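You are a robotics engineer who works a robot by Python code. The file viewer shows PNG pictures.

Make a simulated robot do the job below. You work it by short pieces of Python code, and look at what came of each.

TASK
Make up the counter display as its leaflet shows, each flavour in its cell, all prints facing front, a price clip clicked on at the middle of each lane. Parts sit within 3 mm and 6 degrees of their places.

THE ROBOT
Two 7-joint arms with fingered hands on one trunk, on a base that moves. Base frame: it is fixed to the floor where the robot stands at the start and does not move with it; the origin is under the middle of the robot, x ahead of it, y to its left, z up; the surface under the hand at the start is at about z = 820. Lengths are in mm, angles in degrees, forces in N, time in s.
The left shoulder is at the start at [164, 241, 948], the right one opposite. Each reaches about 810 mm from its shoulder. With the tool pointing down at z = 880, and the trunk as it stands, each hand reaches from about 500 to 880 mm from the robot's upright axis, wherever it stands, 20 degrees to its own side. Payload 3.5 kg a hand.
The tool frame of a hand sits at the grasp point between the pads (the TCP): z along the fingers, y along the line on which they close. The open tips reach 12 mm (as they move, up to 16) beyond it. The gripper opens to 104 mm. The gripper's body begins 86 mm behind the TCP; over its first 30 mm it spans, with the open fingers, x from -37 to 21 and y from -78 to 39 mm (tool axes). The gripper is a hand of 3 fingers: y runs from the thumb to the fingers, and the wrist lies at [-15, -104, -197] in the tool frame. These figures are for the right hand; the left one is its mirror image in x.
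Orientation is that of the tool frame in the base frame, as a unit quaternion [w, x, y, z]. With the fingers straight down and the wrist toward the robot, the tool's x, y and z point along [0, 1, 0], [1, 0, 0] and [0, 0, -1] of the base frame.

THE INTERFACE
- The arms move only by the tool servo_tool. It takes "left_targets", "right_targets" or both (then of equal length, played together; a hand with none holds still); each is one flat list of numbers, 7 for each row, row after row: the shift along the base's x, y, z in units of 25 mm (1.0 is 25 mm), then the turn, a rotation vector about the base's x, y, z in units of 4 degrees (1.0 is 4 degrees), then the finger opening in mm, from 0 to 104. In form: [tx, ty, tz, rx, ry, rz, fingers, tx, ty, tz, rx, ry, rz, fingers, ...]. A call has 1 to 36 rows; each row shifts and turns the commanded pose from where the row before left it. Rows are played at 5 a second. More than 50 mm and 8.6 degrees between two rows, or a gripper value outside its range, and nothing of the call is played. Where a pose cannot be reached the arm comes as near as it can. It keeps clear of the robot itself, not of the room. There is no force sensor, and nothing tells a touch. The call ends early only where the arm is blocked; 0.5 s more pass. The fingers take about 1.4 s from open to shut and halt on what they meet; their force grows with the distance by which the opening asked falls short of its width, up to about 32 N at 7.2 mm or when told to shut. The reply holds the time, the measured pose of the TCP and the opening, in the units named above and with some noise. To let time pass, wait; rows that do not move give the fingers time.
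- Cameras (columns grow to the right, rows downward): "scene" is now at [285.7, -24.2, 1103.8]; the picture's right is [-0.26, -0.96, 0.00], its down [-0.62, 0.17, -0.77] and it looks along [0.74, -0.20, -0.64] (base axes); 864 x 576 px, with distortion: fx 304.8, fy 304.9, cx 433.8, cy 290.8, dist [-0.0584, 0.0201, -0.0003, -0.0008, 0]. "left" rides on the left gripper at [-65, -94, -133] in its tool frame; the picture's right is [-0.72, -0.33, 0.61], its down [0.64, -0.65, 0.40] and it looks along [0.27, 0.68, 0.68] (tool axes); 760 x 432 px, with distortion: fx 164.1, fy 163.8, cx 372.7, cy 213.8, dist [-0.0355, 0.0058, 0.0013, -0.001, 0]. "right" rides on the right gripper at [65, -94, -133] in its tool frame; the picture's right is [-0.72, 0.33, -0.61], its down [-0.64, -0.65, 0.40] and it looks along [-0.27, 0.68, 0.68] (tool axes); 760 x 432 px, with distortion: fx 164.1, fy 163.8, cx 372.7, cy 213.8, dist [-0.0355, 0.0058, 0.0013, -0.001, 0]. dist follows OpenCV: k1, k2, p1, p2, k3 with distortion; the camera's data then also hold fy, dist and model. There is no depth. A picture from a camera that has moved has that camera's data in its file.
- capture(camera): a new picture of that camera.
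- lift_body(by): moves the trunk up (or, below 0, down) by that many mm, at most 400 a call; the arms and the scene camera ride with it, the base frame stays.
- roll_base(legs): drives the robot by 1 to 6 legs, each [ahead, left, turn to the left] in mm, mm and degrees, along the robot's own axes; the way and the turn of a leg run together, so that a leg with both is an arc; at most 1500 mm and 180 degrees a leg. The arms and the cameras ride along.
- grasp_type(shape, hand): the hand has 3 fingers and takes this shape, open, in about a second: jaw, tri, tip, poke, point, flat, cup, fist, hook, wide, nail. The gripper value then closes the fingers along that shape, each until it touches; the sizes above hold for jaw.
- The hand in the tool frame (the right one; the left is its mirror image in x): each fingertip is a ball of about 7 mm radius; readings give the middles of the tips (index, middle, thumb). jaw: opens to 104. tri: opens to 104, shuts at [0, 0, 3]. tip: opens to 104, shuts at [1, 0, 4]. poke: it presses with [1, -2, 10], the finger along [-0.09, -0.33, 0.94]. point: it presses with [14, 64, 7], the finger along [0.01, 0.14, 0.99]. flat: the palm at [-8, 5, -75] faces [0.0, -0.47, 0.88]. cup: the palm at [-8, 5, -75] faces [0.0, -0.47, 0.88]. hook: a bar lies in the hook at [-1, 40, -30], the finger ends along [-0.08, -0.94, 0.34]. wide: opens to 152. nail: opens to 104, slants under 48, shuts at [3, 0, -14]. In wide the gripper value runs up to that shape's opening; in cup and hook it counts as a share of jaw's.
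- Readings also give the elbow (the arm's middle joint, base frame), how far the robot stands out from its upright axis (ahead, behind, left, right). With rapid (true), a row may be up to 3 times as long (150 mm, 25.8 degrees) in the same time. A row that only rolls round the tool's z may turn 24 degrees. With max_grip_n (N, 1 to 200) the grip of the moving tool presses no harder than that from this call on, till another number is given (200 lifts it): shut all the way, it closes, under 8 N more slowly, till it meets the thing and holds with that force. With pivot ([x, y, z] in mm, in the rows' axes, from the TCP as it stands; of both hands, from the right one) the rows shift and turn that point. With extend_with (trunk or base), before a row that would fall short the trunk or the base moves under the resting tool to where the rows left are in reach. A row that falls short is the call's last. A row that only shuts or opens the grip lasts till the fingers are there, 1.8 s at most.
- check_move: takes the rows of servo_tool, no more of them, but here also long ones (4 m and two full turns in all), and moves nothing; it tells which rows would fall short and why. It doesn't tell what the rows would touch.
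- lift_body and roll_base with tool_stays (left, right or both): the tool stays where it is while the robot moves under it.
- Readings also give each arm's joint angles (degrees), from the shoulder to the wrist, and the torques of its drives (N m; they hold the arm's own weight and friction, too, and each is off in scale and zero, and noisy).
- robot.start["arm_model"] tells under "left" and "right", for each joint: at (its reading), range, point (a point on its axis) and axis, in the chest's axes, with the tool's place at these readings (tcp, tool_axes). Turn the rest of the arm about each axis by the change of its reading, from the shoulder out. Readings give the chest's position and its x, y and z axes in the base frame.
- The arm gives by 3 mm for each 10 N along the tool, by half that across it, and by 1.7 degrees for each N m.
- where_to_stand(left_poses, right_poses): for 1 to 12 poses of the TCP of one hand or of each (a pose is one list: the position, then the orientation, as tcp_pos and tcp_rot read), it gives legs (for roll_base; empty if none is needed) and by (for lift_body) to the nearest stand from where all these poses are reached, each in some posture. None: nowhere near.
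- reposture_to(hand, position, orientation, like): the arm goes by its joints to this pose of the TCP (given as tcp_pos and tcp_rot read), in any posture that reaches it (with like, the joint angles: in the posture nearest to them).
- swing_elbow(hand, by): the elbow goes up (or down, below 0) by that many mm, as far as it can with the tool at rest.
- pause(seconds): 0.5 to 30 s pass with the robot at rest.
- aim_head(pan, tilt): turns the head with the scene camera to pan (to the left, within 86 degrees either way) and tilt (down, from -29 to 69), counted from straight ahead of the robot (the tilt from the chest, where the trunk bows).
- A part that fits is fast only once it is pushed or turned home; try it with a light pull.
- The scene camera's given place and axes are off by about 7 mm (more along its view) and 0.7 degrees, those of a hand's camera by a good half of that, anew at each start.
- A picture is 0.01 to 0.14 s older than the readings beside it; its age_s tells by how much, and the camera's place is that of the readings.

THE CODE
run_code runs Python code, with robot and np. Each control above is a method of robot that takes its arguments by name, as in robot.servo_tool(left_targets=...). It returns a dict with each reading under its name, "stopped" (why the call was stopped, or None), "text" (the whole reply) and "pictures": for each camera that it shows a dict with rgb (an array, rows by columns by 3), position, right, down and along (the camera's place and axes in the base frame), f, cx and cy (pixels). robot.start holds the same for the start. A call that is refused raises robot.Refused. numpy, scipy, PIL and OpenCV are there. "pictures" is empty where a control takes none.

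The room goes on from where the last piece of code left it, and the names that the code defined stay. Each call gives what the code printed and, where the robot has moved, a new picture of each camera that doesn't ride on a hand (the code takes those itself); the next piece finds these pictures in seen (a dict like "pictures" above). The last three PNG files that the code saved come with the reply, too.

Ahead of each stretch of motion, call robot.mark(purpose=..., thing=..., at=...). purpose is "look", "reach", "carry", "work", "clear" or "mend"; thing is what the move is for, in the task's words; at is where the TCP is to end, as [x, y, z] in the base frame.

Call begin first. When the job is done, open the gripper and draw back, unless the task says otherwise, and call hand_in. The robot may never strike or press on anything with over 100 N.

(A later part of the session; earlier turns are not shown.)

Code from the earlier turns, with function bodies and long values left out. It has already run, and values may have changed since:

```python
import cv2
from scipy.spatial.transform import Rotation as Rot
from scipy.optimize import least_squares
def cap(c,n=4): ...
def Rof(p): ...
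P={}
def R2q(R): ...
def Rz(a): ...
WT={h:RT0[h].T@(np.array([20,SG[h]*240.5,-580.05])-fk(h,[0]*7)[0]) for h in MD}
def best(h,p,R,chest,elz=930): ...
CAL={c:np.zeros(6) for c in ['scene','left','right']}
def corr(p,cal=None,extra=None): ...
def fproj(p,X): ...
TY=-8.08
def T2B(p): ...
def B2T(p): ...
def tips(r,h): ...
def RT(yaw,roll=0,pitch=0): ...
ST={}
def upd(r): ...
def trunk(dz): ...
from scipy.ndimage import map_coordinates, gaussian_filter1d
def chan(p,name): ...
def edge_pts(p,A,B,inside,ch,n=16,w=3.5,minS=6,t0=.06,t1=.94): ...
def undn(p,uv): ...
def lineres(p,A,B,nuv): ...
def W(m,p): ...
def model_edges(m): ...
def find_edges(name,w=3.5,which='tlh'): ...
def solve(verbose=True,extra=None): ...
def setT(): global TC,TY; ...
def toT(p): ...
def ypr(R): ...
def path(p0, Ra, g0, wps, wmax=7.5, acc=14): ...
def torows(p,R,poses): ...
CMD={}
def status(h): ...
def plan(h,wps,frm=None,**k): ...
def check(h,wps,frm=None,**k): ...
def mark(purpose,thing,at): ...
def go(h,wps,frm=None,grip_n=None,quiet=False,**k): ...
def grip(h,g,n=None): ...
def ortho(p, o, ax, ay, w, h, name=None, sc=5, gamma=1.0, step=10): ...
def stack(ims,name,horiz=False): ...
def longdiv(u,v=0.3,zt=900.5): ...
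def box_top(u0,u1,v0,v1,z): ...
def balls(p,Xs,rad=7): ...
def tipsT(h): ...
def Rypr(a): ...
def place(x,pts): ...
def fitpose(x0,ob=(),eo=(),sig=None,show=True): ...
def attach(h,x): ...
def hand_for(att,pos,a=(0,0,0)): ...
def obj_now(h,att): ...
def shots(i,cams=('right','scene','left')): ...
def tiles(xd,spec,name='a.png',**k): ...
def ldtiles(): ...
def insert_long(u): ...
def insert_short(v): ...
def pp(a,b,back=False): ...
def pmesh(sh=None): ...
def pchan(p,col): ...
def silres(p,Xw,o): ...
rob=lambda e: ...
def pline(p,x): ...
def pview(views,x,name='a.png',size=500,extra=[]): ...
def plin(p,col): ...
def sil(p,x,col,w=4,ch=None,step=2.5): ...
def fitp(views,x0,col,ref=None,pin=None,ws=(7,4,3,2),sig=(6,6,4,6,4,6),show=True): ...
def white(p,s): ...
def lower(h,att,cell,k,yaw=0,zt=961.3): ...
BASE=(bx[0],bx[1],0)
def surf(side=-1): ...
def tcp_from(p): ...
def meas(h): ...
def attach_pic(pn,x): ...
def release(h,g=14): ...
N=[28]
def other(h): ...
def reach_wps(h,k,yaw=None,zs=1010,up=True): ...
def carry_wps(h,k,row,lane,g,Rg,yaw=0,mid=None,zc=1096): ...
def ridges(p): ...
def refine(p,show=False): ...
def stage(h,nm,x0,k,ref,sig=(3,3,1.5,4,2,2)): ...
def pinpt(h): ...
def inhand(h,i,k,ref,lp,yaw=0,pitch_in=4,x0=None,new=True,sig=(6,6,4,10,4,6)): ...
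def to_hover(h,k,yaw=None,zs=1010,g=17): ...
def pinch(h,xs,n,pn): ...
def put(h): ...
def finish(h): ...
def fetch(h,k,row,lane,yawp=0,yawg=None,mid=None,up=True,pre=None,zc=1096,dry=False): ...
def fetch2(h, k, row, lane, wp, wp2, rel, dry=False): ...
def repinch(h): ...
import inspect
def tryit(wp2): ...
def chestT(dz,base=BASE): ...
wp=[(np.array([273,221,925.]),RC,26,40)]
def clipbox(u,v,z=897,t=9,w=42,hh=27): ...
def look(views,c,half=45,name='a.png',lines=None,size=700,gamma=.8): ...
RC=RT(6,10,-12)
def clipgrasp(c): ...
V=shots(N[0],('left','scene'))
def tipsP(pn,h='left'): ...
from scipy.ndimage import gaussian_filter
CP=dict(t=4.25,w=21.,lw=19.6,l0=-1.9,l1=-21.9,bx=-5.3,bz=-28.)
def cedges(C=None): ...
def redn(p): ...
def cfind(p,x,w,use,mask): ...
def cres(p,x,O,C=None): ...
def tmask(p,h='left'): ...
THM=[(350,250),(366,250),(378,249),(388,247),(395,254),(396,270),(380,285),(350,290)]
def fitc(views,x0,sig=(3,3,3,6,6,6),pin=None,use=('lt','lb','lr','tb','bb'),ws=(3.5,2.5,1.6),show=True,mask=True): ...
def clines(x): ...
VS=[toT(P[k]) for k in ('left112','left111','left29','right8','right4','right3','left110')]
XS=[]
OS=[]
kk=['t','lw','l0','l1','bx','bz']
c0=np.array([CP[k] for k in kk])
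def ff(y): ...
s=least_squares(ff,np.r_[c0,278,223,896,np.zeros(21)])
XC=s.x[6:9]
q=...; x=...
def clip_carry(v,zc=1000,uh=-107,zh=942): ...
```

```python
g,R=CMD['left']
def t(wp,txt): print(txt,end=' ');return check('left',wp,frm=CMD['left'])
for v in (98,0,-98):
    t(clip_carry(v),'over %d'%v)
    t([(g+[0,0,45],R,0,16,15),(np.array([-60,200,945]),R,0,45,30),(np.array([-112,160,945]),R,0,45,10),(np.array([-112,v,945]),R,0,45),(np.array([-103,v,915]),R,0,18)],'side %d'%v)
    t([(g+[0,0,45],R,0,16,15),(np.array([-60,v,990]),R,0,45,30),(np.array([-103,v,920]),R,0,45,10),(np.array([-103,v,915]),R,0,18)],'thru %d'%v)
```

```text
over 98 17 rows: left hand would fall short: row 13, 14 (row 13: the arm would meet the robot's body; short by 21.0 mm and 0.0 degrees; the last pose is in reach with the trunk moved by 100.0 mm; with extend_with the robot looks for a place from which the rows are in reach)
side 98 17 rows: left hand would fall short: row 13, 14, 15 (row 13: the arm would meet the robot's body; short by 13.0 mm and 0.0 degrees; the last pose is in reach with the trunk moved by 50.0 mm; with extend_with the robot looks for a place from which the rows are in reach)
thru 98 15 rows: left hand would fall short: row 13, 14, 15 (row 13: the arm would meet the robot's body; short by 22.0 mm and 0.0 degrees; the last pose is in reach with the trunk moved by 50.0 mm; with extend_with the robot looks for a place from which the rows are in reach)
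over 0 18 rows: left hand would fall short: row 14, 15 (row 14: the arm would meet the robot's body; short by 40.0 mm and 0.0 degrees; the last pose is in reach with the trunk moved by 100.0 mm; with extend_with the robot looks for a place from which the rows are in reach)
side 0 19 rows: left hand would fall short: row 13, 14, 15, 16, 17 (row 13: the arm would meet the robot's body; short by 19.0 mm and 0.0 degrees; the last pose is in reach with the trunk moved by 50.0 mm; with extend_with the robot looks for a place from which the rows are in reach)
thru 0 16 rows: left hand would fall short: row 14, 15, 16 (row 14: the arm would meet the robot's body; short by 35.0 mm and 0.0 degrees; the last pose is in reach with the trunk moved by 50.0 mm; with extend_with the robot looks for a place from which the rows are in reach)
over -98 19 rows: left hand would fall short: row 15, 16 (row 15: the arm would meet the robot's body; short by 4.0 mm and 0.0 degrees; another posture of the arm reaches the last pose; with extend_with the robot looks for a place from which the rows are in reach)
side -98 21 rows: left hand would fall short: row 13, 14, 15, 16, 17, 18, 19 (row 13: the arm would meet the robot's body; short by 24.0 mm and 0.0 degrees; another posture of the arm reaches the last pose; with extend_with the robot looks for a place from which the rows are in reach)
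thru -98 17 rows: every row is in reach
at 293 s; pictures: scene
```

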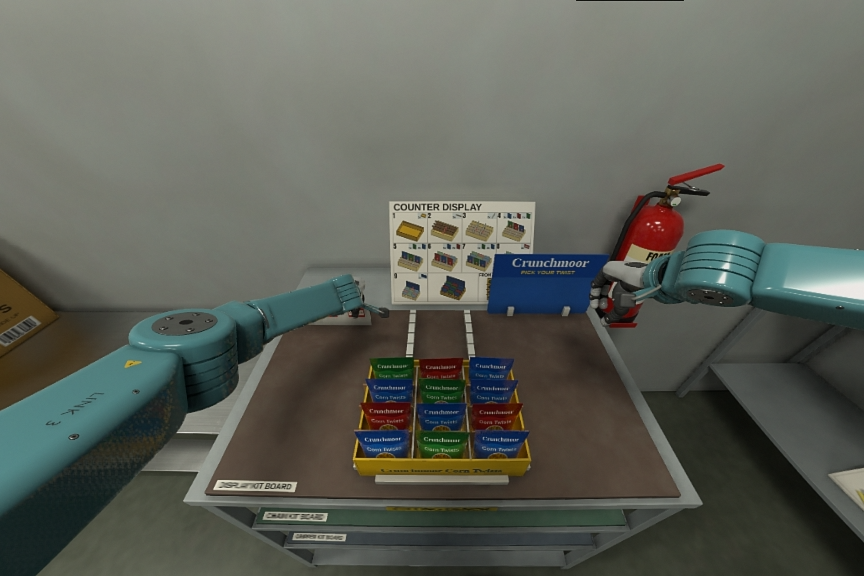

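```python
def poseB(p,R): return [float(a) for a in np.r_[T2B(np.array(p,float)),R2q(Rz(TY)@R)]]
def wts(ps,h='left'):
    r=robot.where_to_stand(**{h+'_poses':[poseB(*p) for p in ps]});return r['text'].split('\n')[0][:300]
for R in (RC,RT(4,0,-12),RT(4,0,-10),RT(4,-10,-12),RT(4,20,-12)):
    rail=[((278,v,894),R) for v in (223,298,372)];wall=[((-111,v,z),R) for v in (98,0,-98) for z in (915,995)]
    print(ypr(R),wts(rail+wall));print('   wall only',wts(wall))
```

```text
[  6.  10. -12.] legs: [[-75.0, 75.0, 0.0], [0.0, 0.0, -15.0]]
   wall only legs: [[-75.0, 0.0, 0.0]]
[  4.   0. -12.] legs: [[-75.0, 150.0, 0.0], [0.0, 0.0, -30.0]]
   wall only legs: [[-75.0, 0.0, 0.0]]
[  4.   0. -10.] legs: [[-75.0, 150.0, 0.0], [0.0, 0.0, -30.0]]
   wall only legs: [[-75.0, 0.0, 0.0]]
[  4. -10. -12.] legs: [[-75.0, 150.0, 0.0], [0.0, 0.0, -15.0]]
   wall only legs: [[-75.0, 0.0, 0.0]]
[  4.  20. -12.] legs: [[-75.0, 75.0, 0.0], [0.0, 0.0, -15.0]]
   wall only legs: [[-75.0, -75.0, 0.0]]
at 293 s; pictures: scene
```

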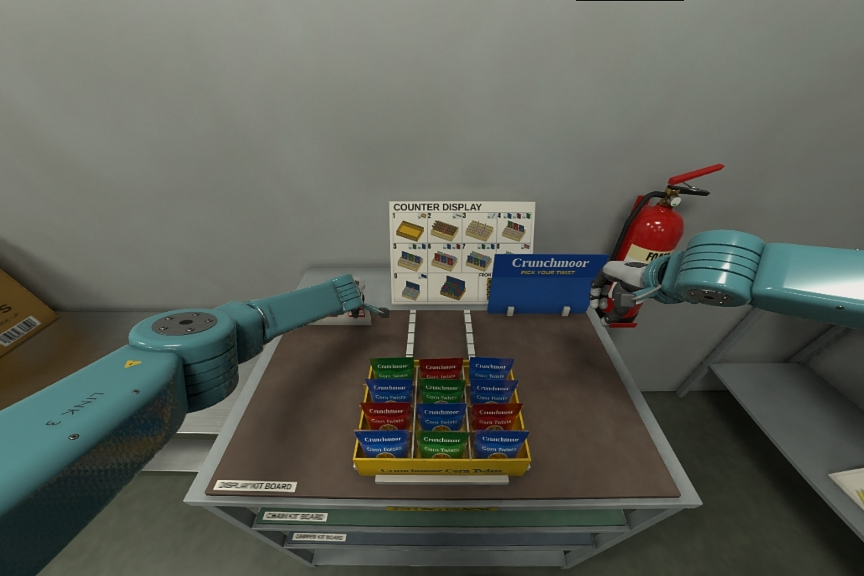

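```python
res_=[]
rail=[(278,v,z) for v in (223,372) for z in (894,)];wall=[(-111,v,z) for v in (98,0,-98) for z in (912,998)]
for du in (-60,-75,-90):
  for dv in (0,40,75,110):
    for hd in (0,-8,-15,-22):
      for dz in (335,):
        b=(BASE[0]+du,BASE[1]+dv,hd);ch=chestT(dz,b)
        a=[best('left',p,RC,ch)[0] for p in rail];w=[best('left',p,RC,ch)[0] for p in wall]
        D=min(np.linalg.norm((np.array(p)+RC@WT['left'])[:2]-b[:2]) for p in wall)
        res_.append((min(a+w),du,dv,hd,dz,round(D),np.round(a),np.round(w)))
for r in sorted(res_,key=lambda r:-r[0])[:16]: print(r[1:])
```

```text
(-90, 75, -22, 335, 270, array([25., 31.]), array([22., 11., 17., 20., 12., 12.]))
(-75, 75, -22, 335, 255, array([39., 43.]), array([20.,  9., 17., 19., 11., 11.]))
(-60, 75, -22, 335, 240, array([48., 51.]), array([19.,  8., 15., 17., 10.,  9.]))
(-75, 110, -22, 335, 259, array([33., 44.]), array([20., 16., 15., 16.,  8.,  7.]))
(-60, 40, -15, 335, 240, array([33., 33.]), array([18.,  7., 17., 17.,  9.,  9.]))
(-60, 110, -22, 335, 244, array([43., 52.]), array([19., 15., 14., 14.,  7.,  6.]))
(-60, 75, -15, 335, 240, array([26., 36.]), array([22., 13., 14., 15.,  7.,  5.]))
(-90, 40, -22, 335, 270, array([31., 26.]), array([16.,  5., 18., 18., 15., 15.]))
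(-75, 40, -22, 335, 255, array([42., 39.]), array([15.,  3., 18., 18., 14., 14.]))
(-60, 40, -22, 335, 240, array([51., 48.]), array([14.,  2., 17., 18., 12., 12.]))
(-60, 0, -15, 335, 242, array([36., 25.]), array([13.,  1., 20., 17., 12., 12.]))
(-75, 0, -22, 335, 257, array([44., 33.]), array([10., -3., 20., 14., 16., 17.]))
(-60, 0, -22, 335, 242, array([52., 43.]), array([ 8., -4., 20., 12., 15., 15.]))
(-60, 0, 0, 335, 242, array([-99, -99]), array([23., 12., 19., 16.,  9.,  5.]))
(-60, 0, -8, 335, 242, array([-99, -99]), array([17.,  6., 20., 18., 11.,  9.]))
(-60, 40, 0, 335, 240, array([-99, -99]), array([24., 18., 15., 12.,  2.,  1.]))
at 293 s; pictures: none, as the robot has not moved
```

```python
grip('left',0,10);N[0]+=1;V=shots(N[0],('left',));q,R=tcp_from(P['left%d'%N[0]]);x=fitc(V,np.r_[XC,0,0,0],sig=(1.5,1.5,1.5,4,3,4));print(q,tipsP('left%d'%N[0]))
look(V,x[:3]-[0,0,8],half=40,lines=clines(x),size=700,name='b.png')
att0=(R.T@(x[:3]-q),R.T@Rypr(x[3:]))
g,R=CMD['left'];wp=[(g+[0,0,45],R,0,14,15),(g+[-25,-8,106],R,0,30)]
assert check('left',wp,frm=CMD['left'])
mark('carry','price clip',(-107,0,942));go('left',wp,frm=CMD['left'])
def clip_in_hand(att,cams=('left',),ref=False,name='a.png',sig=(2,2,2,6,5,6)):
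    N[0]+=1;V=shots(N[0],cams);q,R=tcp_from(P['left%d'%N[0]]);tp=np.mean([np.array(ST['left_fingertips'])],0)
    if ref:
        v=refine(V[0]);D=Rof(v).T@Rof(V[0]);q2=v['position']+D@(q-V[0]['position']);print('tie',q2-q,ypr(D@R)-ypr(R));q=q2;R=D@R;V[0]=v
    mid=q+R@((tp[0]+tp[2])/2)
    x0=np.r_[q+R@att[0],Rot.from_matrix(R@att[1]).as_euler('ZXY',degrees=True)]
    x=fitc(V[:1],x0,sig=sig,pin=lambda y:np.array([(Rypr(y[3:]).T@(mid-y[:3]))[0]/.5]))
    print('tips in clip',(tp[[0,2]]@R.T+q-x[:3])@Rypr(x[3:]))
    look(V,x[:3]-[0,0,8],half=45,lines=clines(x),size=700,name=name)
    return x,(R.T@(x[:3]-q),R.T@Rypr(x[3:])),q,R
x,att,q,R=clip_in_hand(att0)
```

```text
left T [277.26 223.57 894.62] ypr [  6.05   9.84 -12.06] w 5.5 q [ 74.  12. -99.  38.  33. -39.  65.] elb [-100.  286. 1179.] t 294.6
  tips [[-1.1, 10.3, 4.0], [9.1, -3.4, -49.3], [-0.6, -7.4, 2.8]]
clip [276.6  222.53 895.91   0.12  -0.26  -2.58] +- [0.96 0.65 0.85 1.94 1.73 0.77] [[('lt', 6, -0.01), ('lb', 7, -0.01), ('lr', 18, -0.02), ('tb', 10, 0.1), ('bb', 10, 0.01)]]
[277.21 223.03 894.03] [[288.14 223.41 892.11]
 [263.56 222.43 942.39]
 [270.58 222.47 889.71]]
7 rows: every row is in reach
left T [ 252.92  215.26 1001.04] ypr [  6.07   9.86 -12.05] w 4.4 q [  87.   25. -100.   69.   37.  -56.   68.] elb [-101.  351. 1246.] t 296.5
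clip [ 253.59  215.33 1001.01   -0.2    -2.39   -2.09] +- [0.49 0.58 0.55 2.32 2.13 0.71] [[('lt', 6, -0.07), ('lb', 7, 0.09), ('lr', 18, -0.03), ('tb', 8, -0.09), ('bb', 10, 0.03)]]
tips in clip [[ 8.49  0.14 -3.72]
 [-7.98 -0.45 -4.11]]
at 297 s; pictures: scene, b.png, a.png
```

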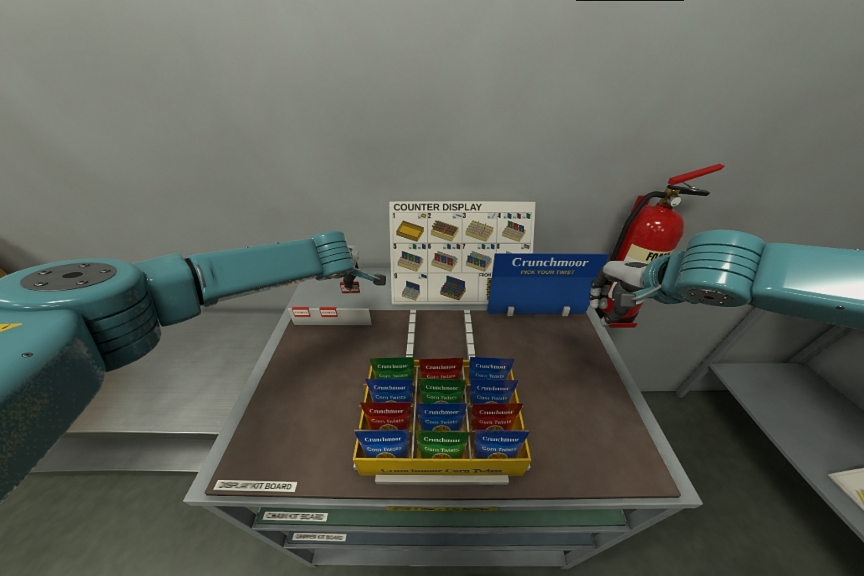

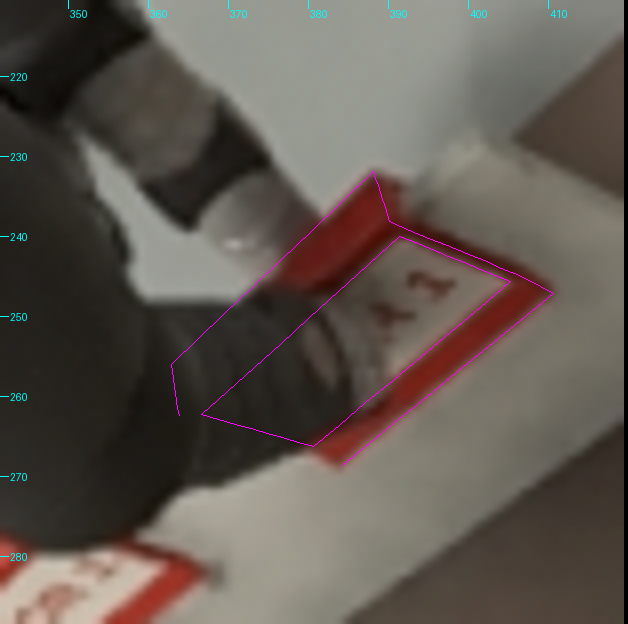

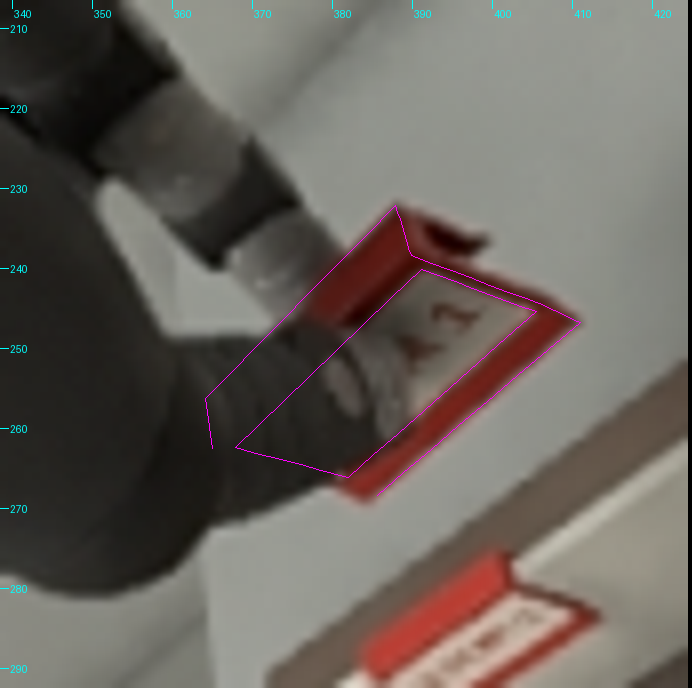

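```python
Vc=toT(P['left%d'%N[0]]);Rc_=Rypr(x[3:])
ortho(Vc,x[:3]+Rc_@[0,-21,0],Rc_[:,0],Rc_[:,2],(-16,16),(-34,8),'b.png',sc=14,step=2,gamma=.6)
r=upd(robot.roll_base(legs=[[-89.4,64.6,-22]]));print(r['stopped'],ST['robot x, y, heading'],B2T(np.r_[ST['robot x, y, heading'][:2],0]),ST['robot x, y, heading'][2]-TY);status('left');status('right')
N[0]+=1;V=shots(N[0],('scene','left','right'))
for v in V:
    try:
        w=refine(v);print(v['cam'],w['position']-v['position'],np.degrees(Rot.from_matrix(Rof(w).T@Rof(v)).as_rotvec()))
    except Exception as e: print(v['cam'],e)
```

```text
None [-23.0, -45.3, -30.4] [-506.35   84.11    0.  ] -22.250645687339038
left T [ 204.2    20.84 1002.42] ypr [-16.3    9.86 -12.13] w 4.4 q [  87.   25. -100.   69.   37.  -56.   68.] elb [ -73.  282. 1245.] t 298.4
right T [-140.77 -382.54 1069.94] ypr [-22.49  -0.12  -5.82] w 23.4 q [ 107.   65. -112.  117.   50.  -56.   67.] elb [-512. -455. 1313.] t 298.4
scene [-0.59 -0.12  0.45] [-0.05  0.07 -0.05]
left [-0.44  0.   -0.07] [-0.01  0.04  0.04]
right [-0.85 -0.29 -0.07] [-0.05  0.1   0.01]
at 298 s; pictures: scene, b.png
```

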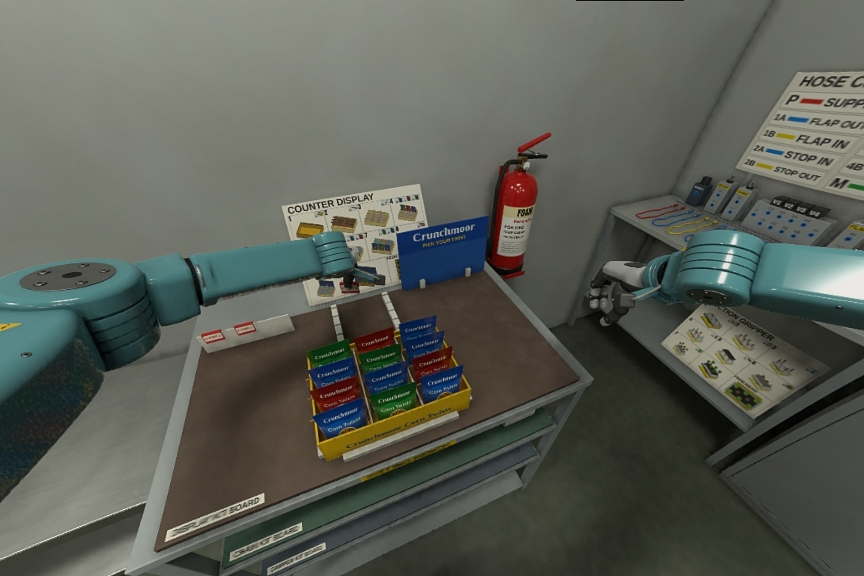

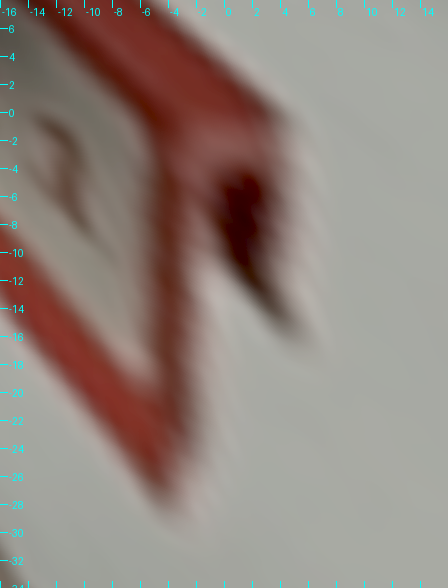

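```python
BASE=(-506.35,84.11,-22.25)
CMD['left']=meas('left');CMD['right']=meas('right')
def clip_down(att,v,zc=1000):
    p,R=hand_for(att,(-107,v,941.5));print('hand',p,ypr(R))
    return [(np.array([-111,p[1],zc-2]),R,0,45,16),(p,R,0,18)]
wp=clip_down(att,0.)
assert check('left',wp+[(wp[-1][0]+[4,0,-36],wp[-1][1],0,18)],frm=CMD['left'])
mark('carry','price clip',wp[-1][0]);go('left',wp,frm=CMD['left'])
x,att,q,R=clip_in_hand(att,cams=('left','scene','right'),ref=True)
V=[refine(toT(P[c+str(N[0])])) for c in('left','scene','right')]
WALL=[[(-105,-151,906.5),(-105,151,906.5)],[(-101,-151,906.5),(-101,151,906.5)],[(-105,0,906.5),(-105,0,850)]]
look(V[:1],(-103,0,915),half=70,lines=clines(x)+WALL,size=1000,name='b.png')
```

```text
hand [-107.52   -0.54  941.27] [  5.93  12.48 -10.21]
14 rows: every row is in reach
left T [-107.47   -2.18  941.35] ypr [  5.66  12.29 -10.23] w 4.4 q [  86.    3. -116.  106.   48. -109.  132.] elb [ -99.  174. 1233.] t 301.7
tie [-0.5  -0.21 -0.39] [ 0.06 -0.08  0.04]
clip [-106.85   -0.69  939.79    1.3     0.05   -0.53] +- [0.48 0.51 0.49 2.26 2.2  0.7 ] [[('lt', 6, 0.04), ('lb', 7, 0.11), ('lr', 18, -0.03), ('tb', 4, 0.16), ('bb', 10, 0.11)]]
tips in clip [[ 8.27 -0.35 -3.04]
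 [-8.22 -0.52 -3.3 ]]
at 302 s; pictures: scene, a.png, b.png
```

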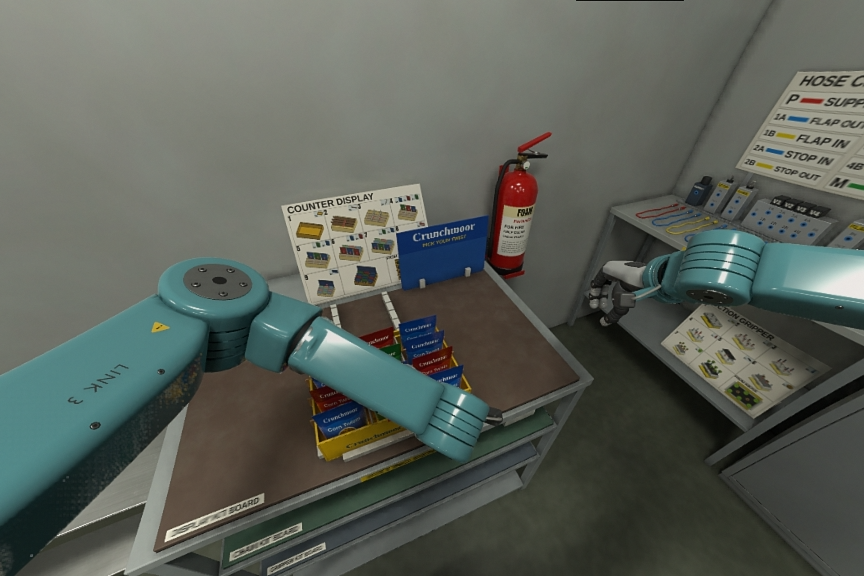

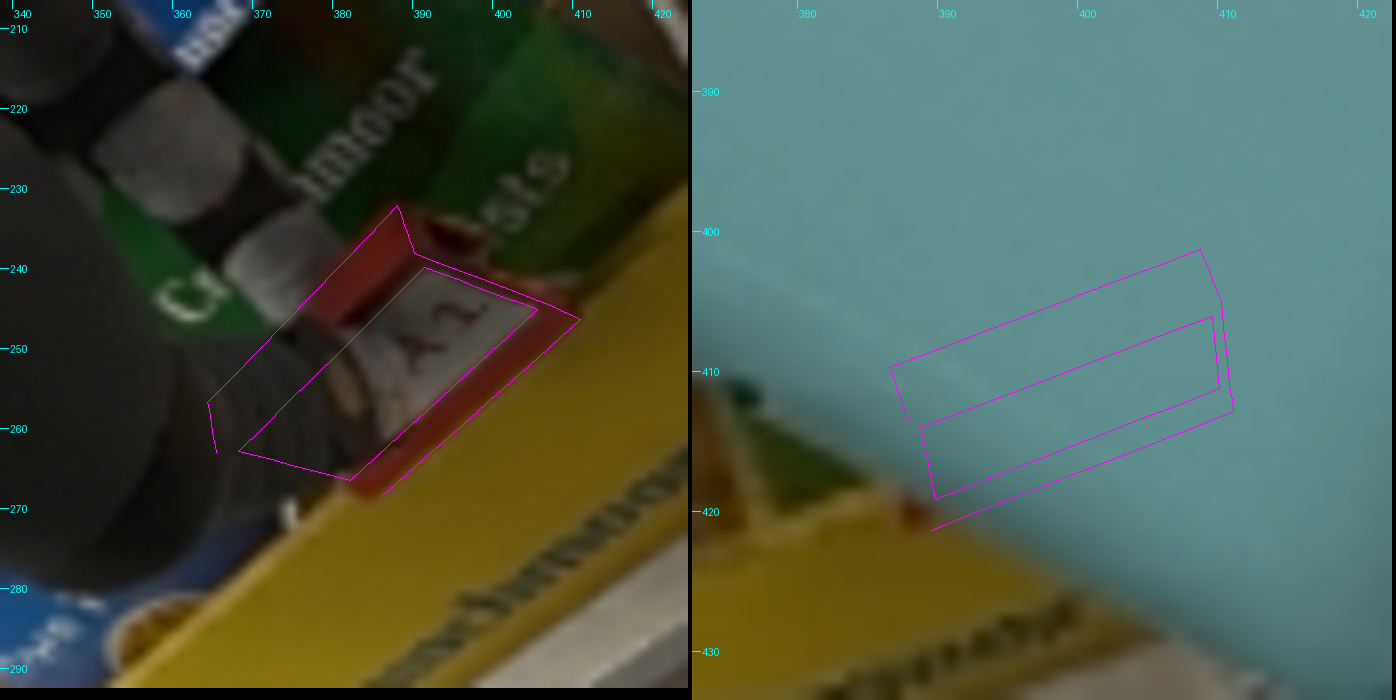

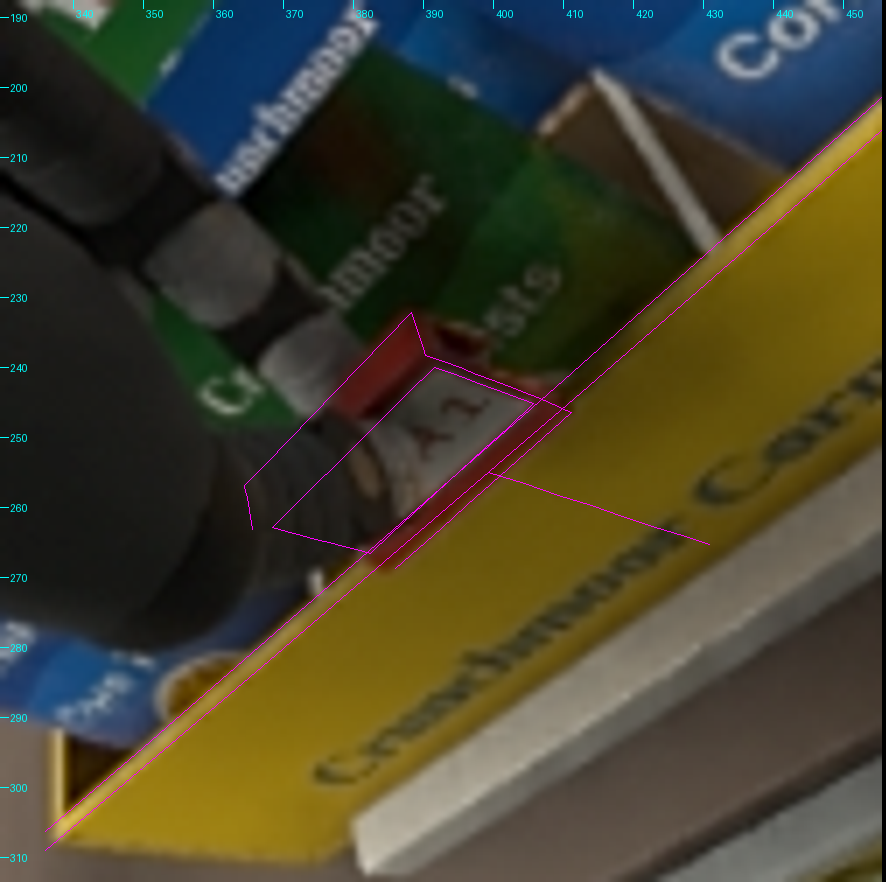

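```python
def shift(d,R=None,sp=6):
    p,R0_=CMD['left'];return (p+np.array(d,float),R0_ if R is None else R,0,sp,2)
e=np.array([-103,0,926.])-x[:3];print(e)
mark('work','price clip',CMD['left'][0]+e-[0,0,20])
go('left',[shift(e*[.3,1,.6]),shift(e+[.3,0,0])],frm=CMD['left'])
x,att,q,R=clip_in_hand(att,ref=True)
V=[refine(toT(P['left'+str(N[0])]))]
look(V,(-103,0,915),half=60,lines=clines(x)+WALL,size=1000,name='b.png')
```

```text
[  3.85   0.69 -13.79]
left T [-103.27    0.19  925.89] ypr [  5.69  12.34 -10.16] w 4.4 q [  84.    4. -118.  105.   47. -107.  132.] elb [-100.  175. 1222.] t 302.7
tie [ 0.24 -0.91  0.41] [-0.01 -0.08 -0.03]
clip [-102.07    0.88  925.84    0.2    -1.24    0.1 ] +- [0.48 0.54 0.49 2.22 2.19 0.7 ] [[('lt', 6, 0.03), ('lb', 7, 0.12), ('lr', 18, -0.0), ('tb', 4, 0.01), ('bb', 11, 0.1)]]
tips in clip [[ 8.24 -0.   -3.01]
 [-8.24 -0.47 -3.46]]
at 303 s; pictures: scene, a.png, b.png
```

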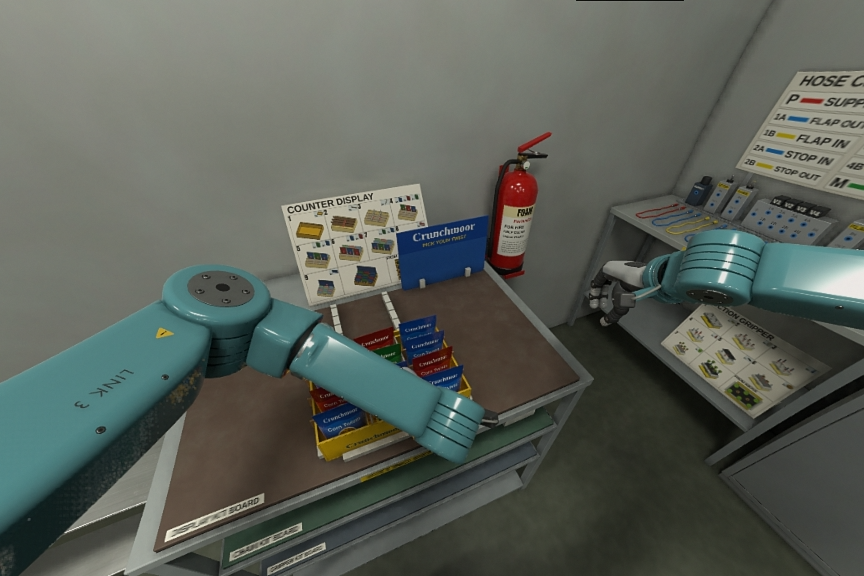

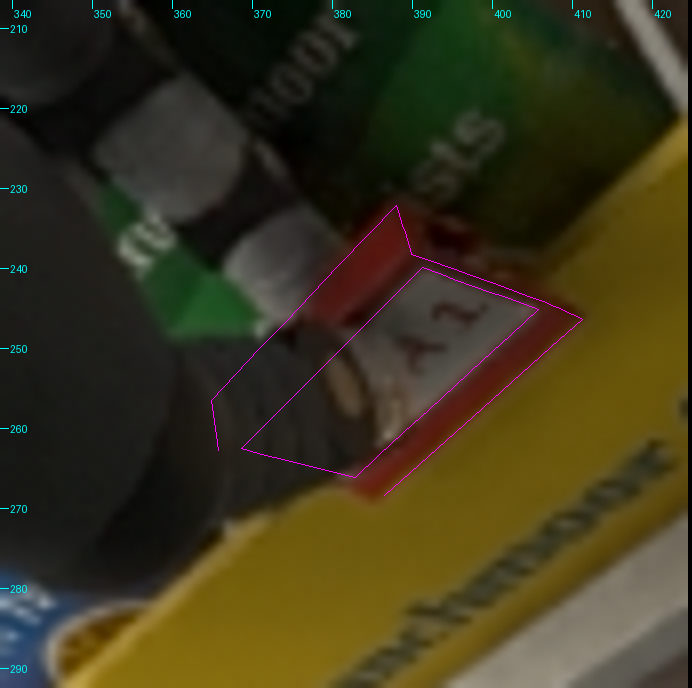

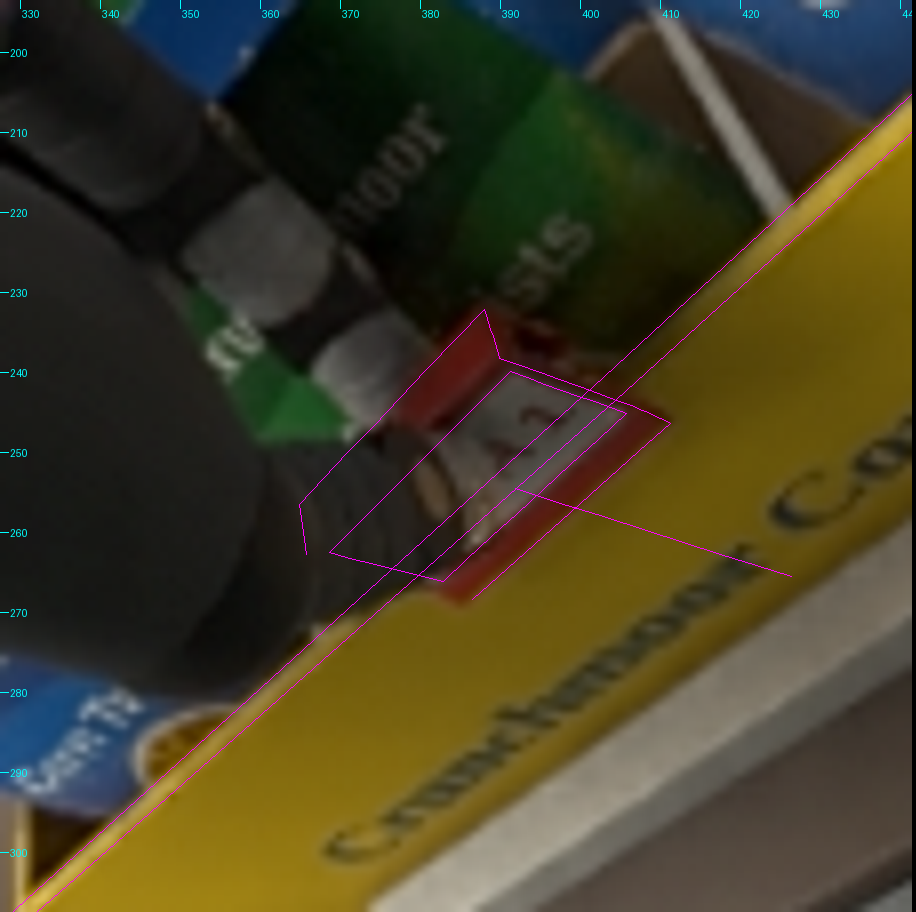

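```python
tq0=np.array(ST['left_joint torques'])
go('left',[shift([0,-.4,-20],sp=4)],frm=CMD['left']);print(CMD['left'][0],np.array(ST['left_joint torques'])-tq0,ST['left_fingertips'])
x,att,q,R=clip_in_hand(att,ref=True)
V=[refine(toT(P['left'+str(N[0])]))]
look(V,(-103,0,915),half=60,lines=clines(x)+WALL,size=1000,name='b.png')
```

```text
left T [-102.56   -2.42  908.9 ] ypr [  5.75  12.27 -10.33] w 4.4 q [  82.    3. -119.  102.   45. -106.  132.] elb [-105.  172. 1211.] t 304.3
[-103.37   -0.26  907.48] [-1.74 -0.67 -0.86 -0.31  0.44  0.32 -0.09] [[-1.0, 8.3, 4.9], [8.1, -2.0, -58.9], [0.0, -8.0, 2.6]]
tie [0.12 0.36 0.03] [ 0.06 -0.02 -0.01]
clip [-101.48   -1.67  908.1    -0.22   -1.53    0.45] +- [0.48 0.52 0.48 2.19 2.16 0.69] [[('lt', 6, 0.03), ('lb', 7, 0.07), ('lr', 18, 0.01), ('tb', 4, 0.07), ('bb', 11, 0.07)]]
tips in clip [[ 8.17  0.18 -3.47]
 [-8.3  -0.42 -4.07]]
at 304 s; pictures: scene, a.png, b.png
```

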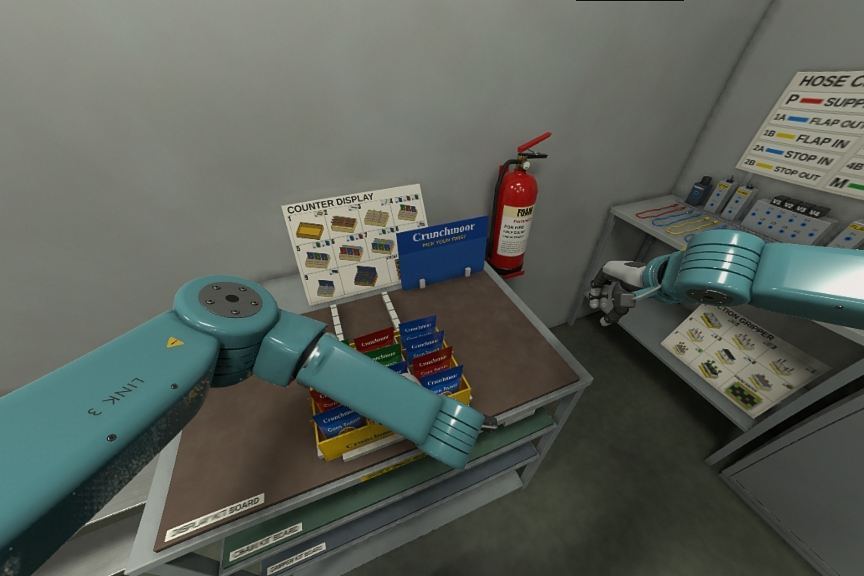

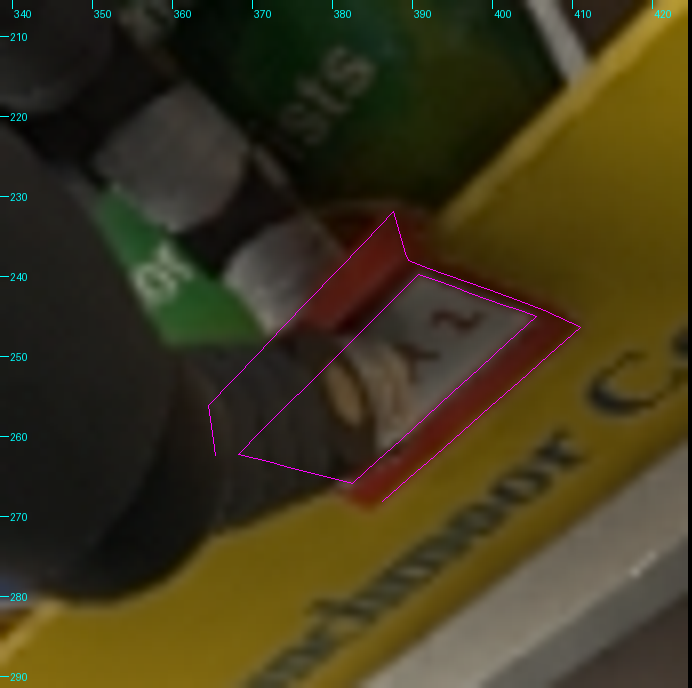

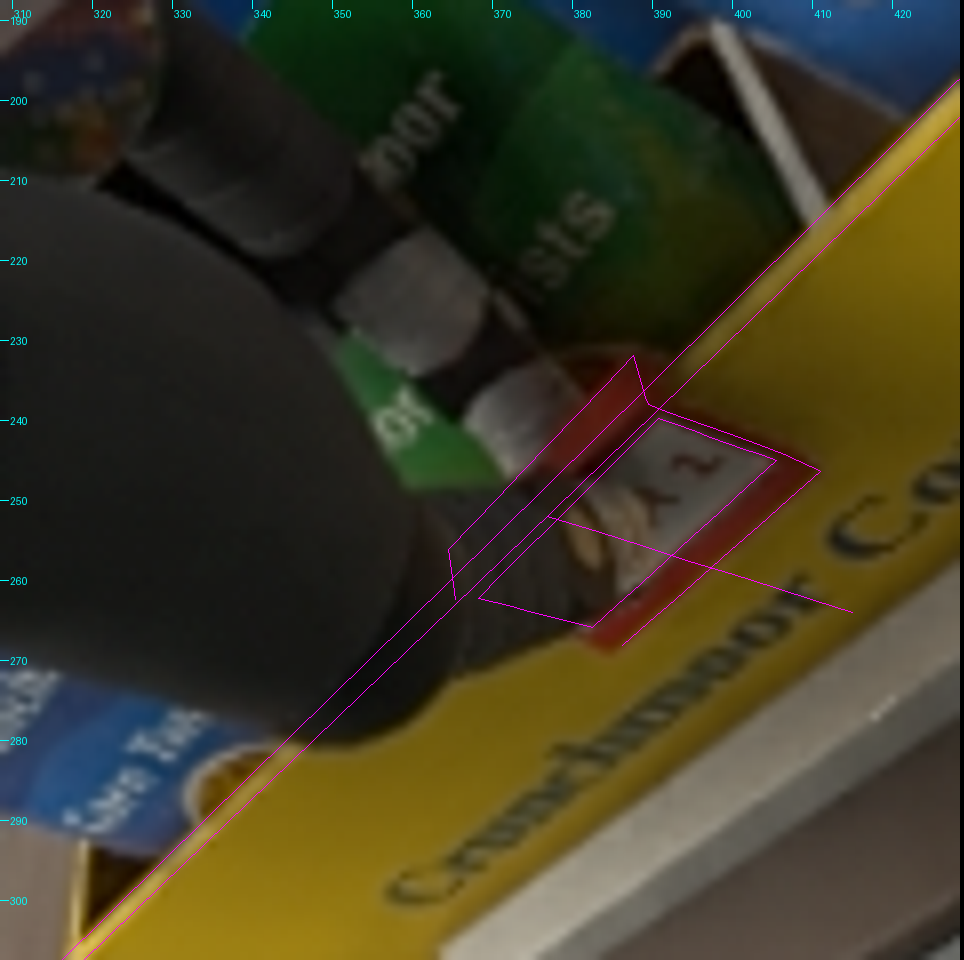

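```python
v=refine(toT(P['left'+str(N[0])]),show=True)
xs=fitc([v],[-103,-2,909.3,0,0,0],sig=(.2,3,2,.3,2,.5))
a=ortho(v,(-105,0,0),(0,1,0),(0,0,1),(165,-165),(860,930),sc=4.5,gamma=.7)
b=ortho(v,(0,0,906.5),(0,1,0),(1,0,0),(165,-165),(-120,-50),sc=4.5,gamma=.7)
stack([a,b],'a.png',False)
ortho(v,(-107,0,0),(0,1,0),(0,0,1),(35,-35),(875,920),'b.png',sc=14,gamma=.6,step=2)
```

```text
refine left 5 [ 0.2   0.3   0.05 -0.02 -0.01  0.06] {(0, -103): -0.0, (1, -149.1): -0.0}
clip [-102.97   -2.75  909.62    0.03   -1.1    -0.13] +- [0.2  0.34 0.29 0.3  0.99 0.39] [[('lt', 6, 0.04), ('lb', 7, 0.03), ('lr', 18, 0.01), ('tb', 4, 0.26), ('bb', 10, 0.08)]]
at 304 s; pictures: a.png, b.png
```

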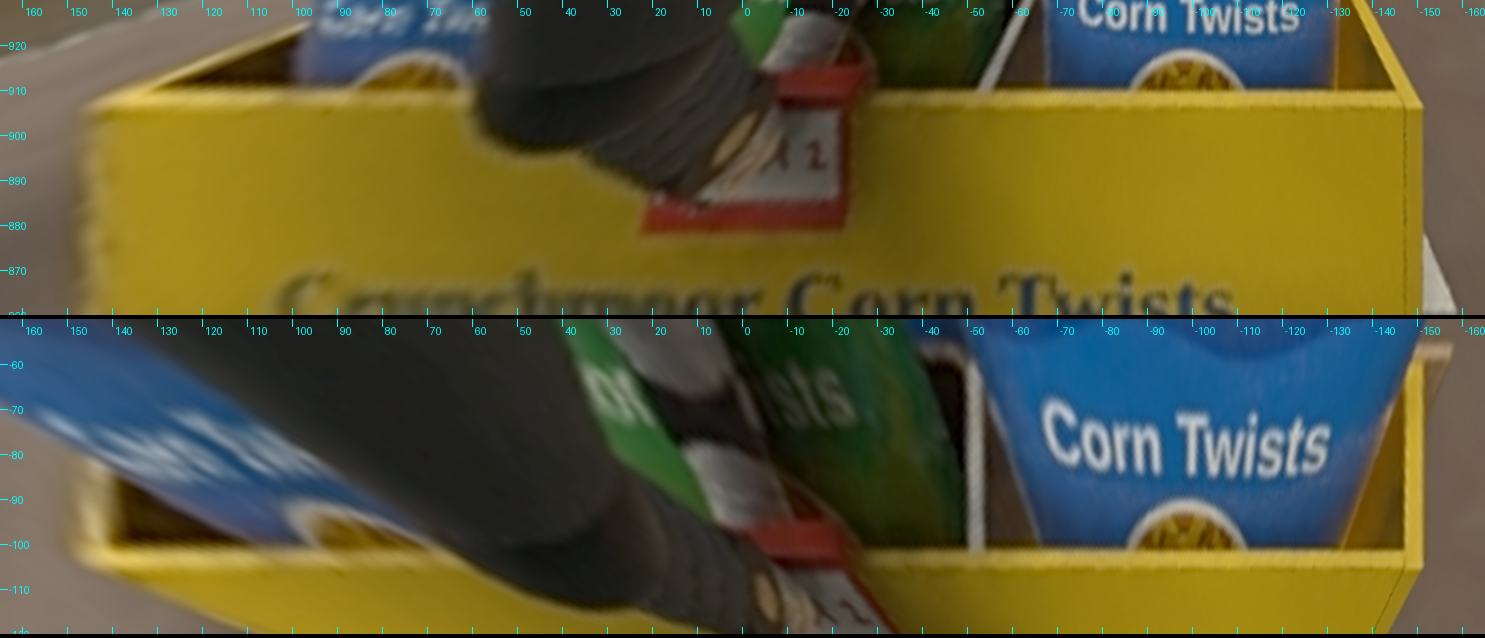

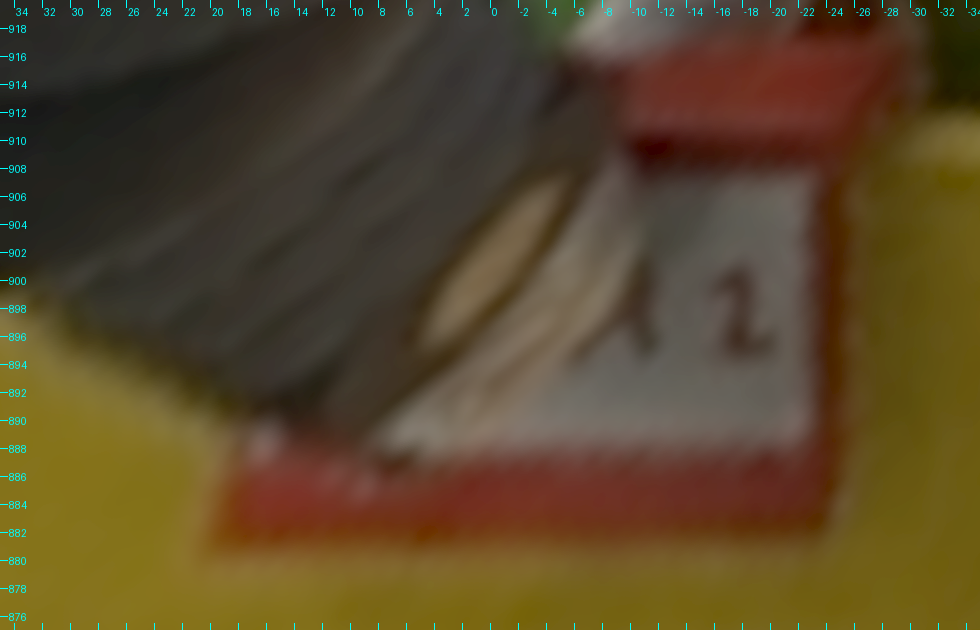

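```python
go('left',[shift([0,2.6,0],sp=3),shift([0,2.6,-4],sp=2)],frm=CMD['left']);print(CMD['left'][0],np.array(ST['left_joint torques'])-tq0,ST['left_fingertips'])
def onwall(v0,name='b.png'):
    N[0]+=1;v=refine(shots(N[0],('left',))[0]);q,R=tcp_from(P['left%d'%N[0]])
    xs=fitc([v],[-103,v0,909.5,0,0,0],sig=(.2,3,3,.3,2,.5));print('tcp',q,'tips in clip',(tipsP('left%d'%N[0])[[0,2]]-xs[:3]))
    a=ortho(v,(-105,0,0),(0,1,0),(0,0,1),(165,-165),(850,930),sc=4.5,gamma=.7)
    b=ortho(v,(-107,0,0),(0,1,0),(0,0,1),(v0+52,v0-52),(875,925),sc=14,gamma=.6,step=2)
    stack([a,b],name,False);return xs
xs=onwall(-1)
```

```text
left T [-103.11   -0.76  906.43] ypr [  5.65  11.97 -10.41] w 4.7 q [  82.    3. -119.  102.   44. -106.  132.] elb [-107.  174. 1212.] t 305.1
[-103.37    2.34  903.48] [-4.37  0.81 -3.31 -0.54  1.42  0.32 -0.17] [[-1.0, 8.3, 4.9], [8.1, -2.0, -58.9], [-1.0, -8.4, 2.3]]
clip [-102.95   -2.98  909.43    0.04   -1.27   -0.29] +- [0.2  0.34 0.29 0.3  0.97 0.39] [[('lt', 6, -0.02), ('lb', 8, 0.01), ('lr', 18, -0.01), ('tb', 4, 0.38), ('bb', 10, 0.16)]]
tcp [-103.21   -1.26  905.75] tips in clip [[ 8.78  2.33 -7.13]
 [-8.04  0.76 -7.59]]
at 305 s; pictures: scene, b.png
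```

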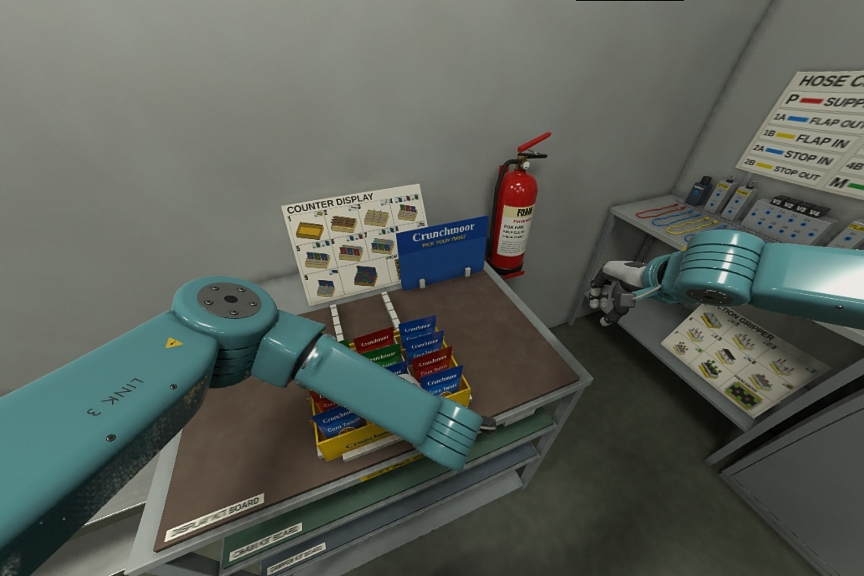

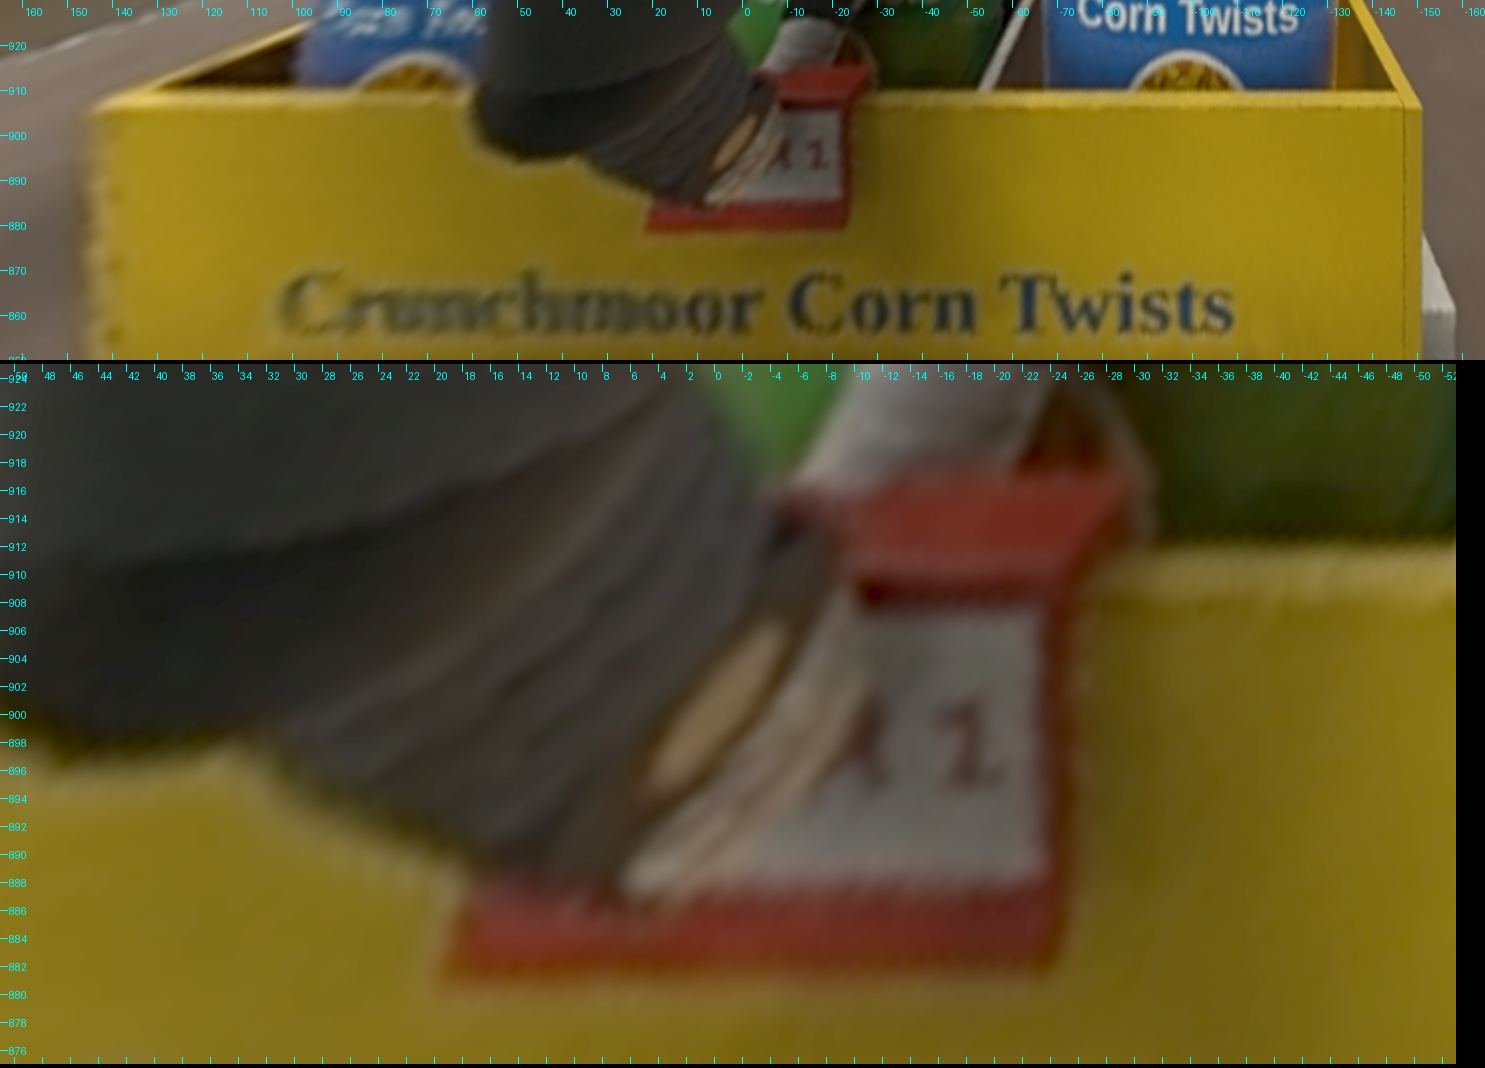

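```python
ims=[]
for k in ('scene110','scene107','right105','left97','right109','left%d'%N[0]):
    v=refine(toT(P[k]));ims.append(ortho(v,(-105,0,0),(0,1,0),(0,0,1),(165,-165),(850,895),sc=4.5,gamma=.7))
stack(ims,'a.png',False)
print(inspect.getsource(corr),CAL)
```

```text
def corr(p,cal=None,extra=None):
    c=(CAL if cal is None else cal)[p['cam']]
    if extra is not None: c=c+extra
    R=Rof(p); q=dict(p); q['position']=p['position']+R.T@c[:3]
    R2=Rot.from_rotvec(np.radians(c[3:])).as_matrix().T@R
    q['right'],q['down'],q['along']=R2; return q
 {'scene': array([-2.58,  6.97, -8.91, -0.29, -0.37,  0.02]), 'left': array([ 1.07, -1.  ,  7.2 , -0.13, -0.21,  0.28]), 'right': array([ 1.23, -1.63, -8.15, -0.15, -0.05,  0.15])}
at 305 s; pictures: a.png
```

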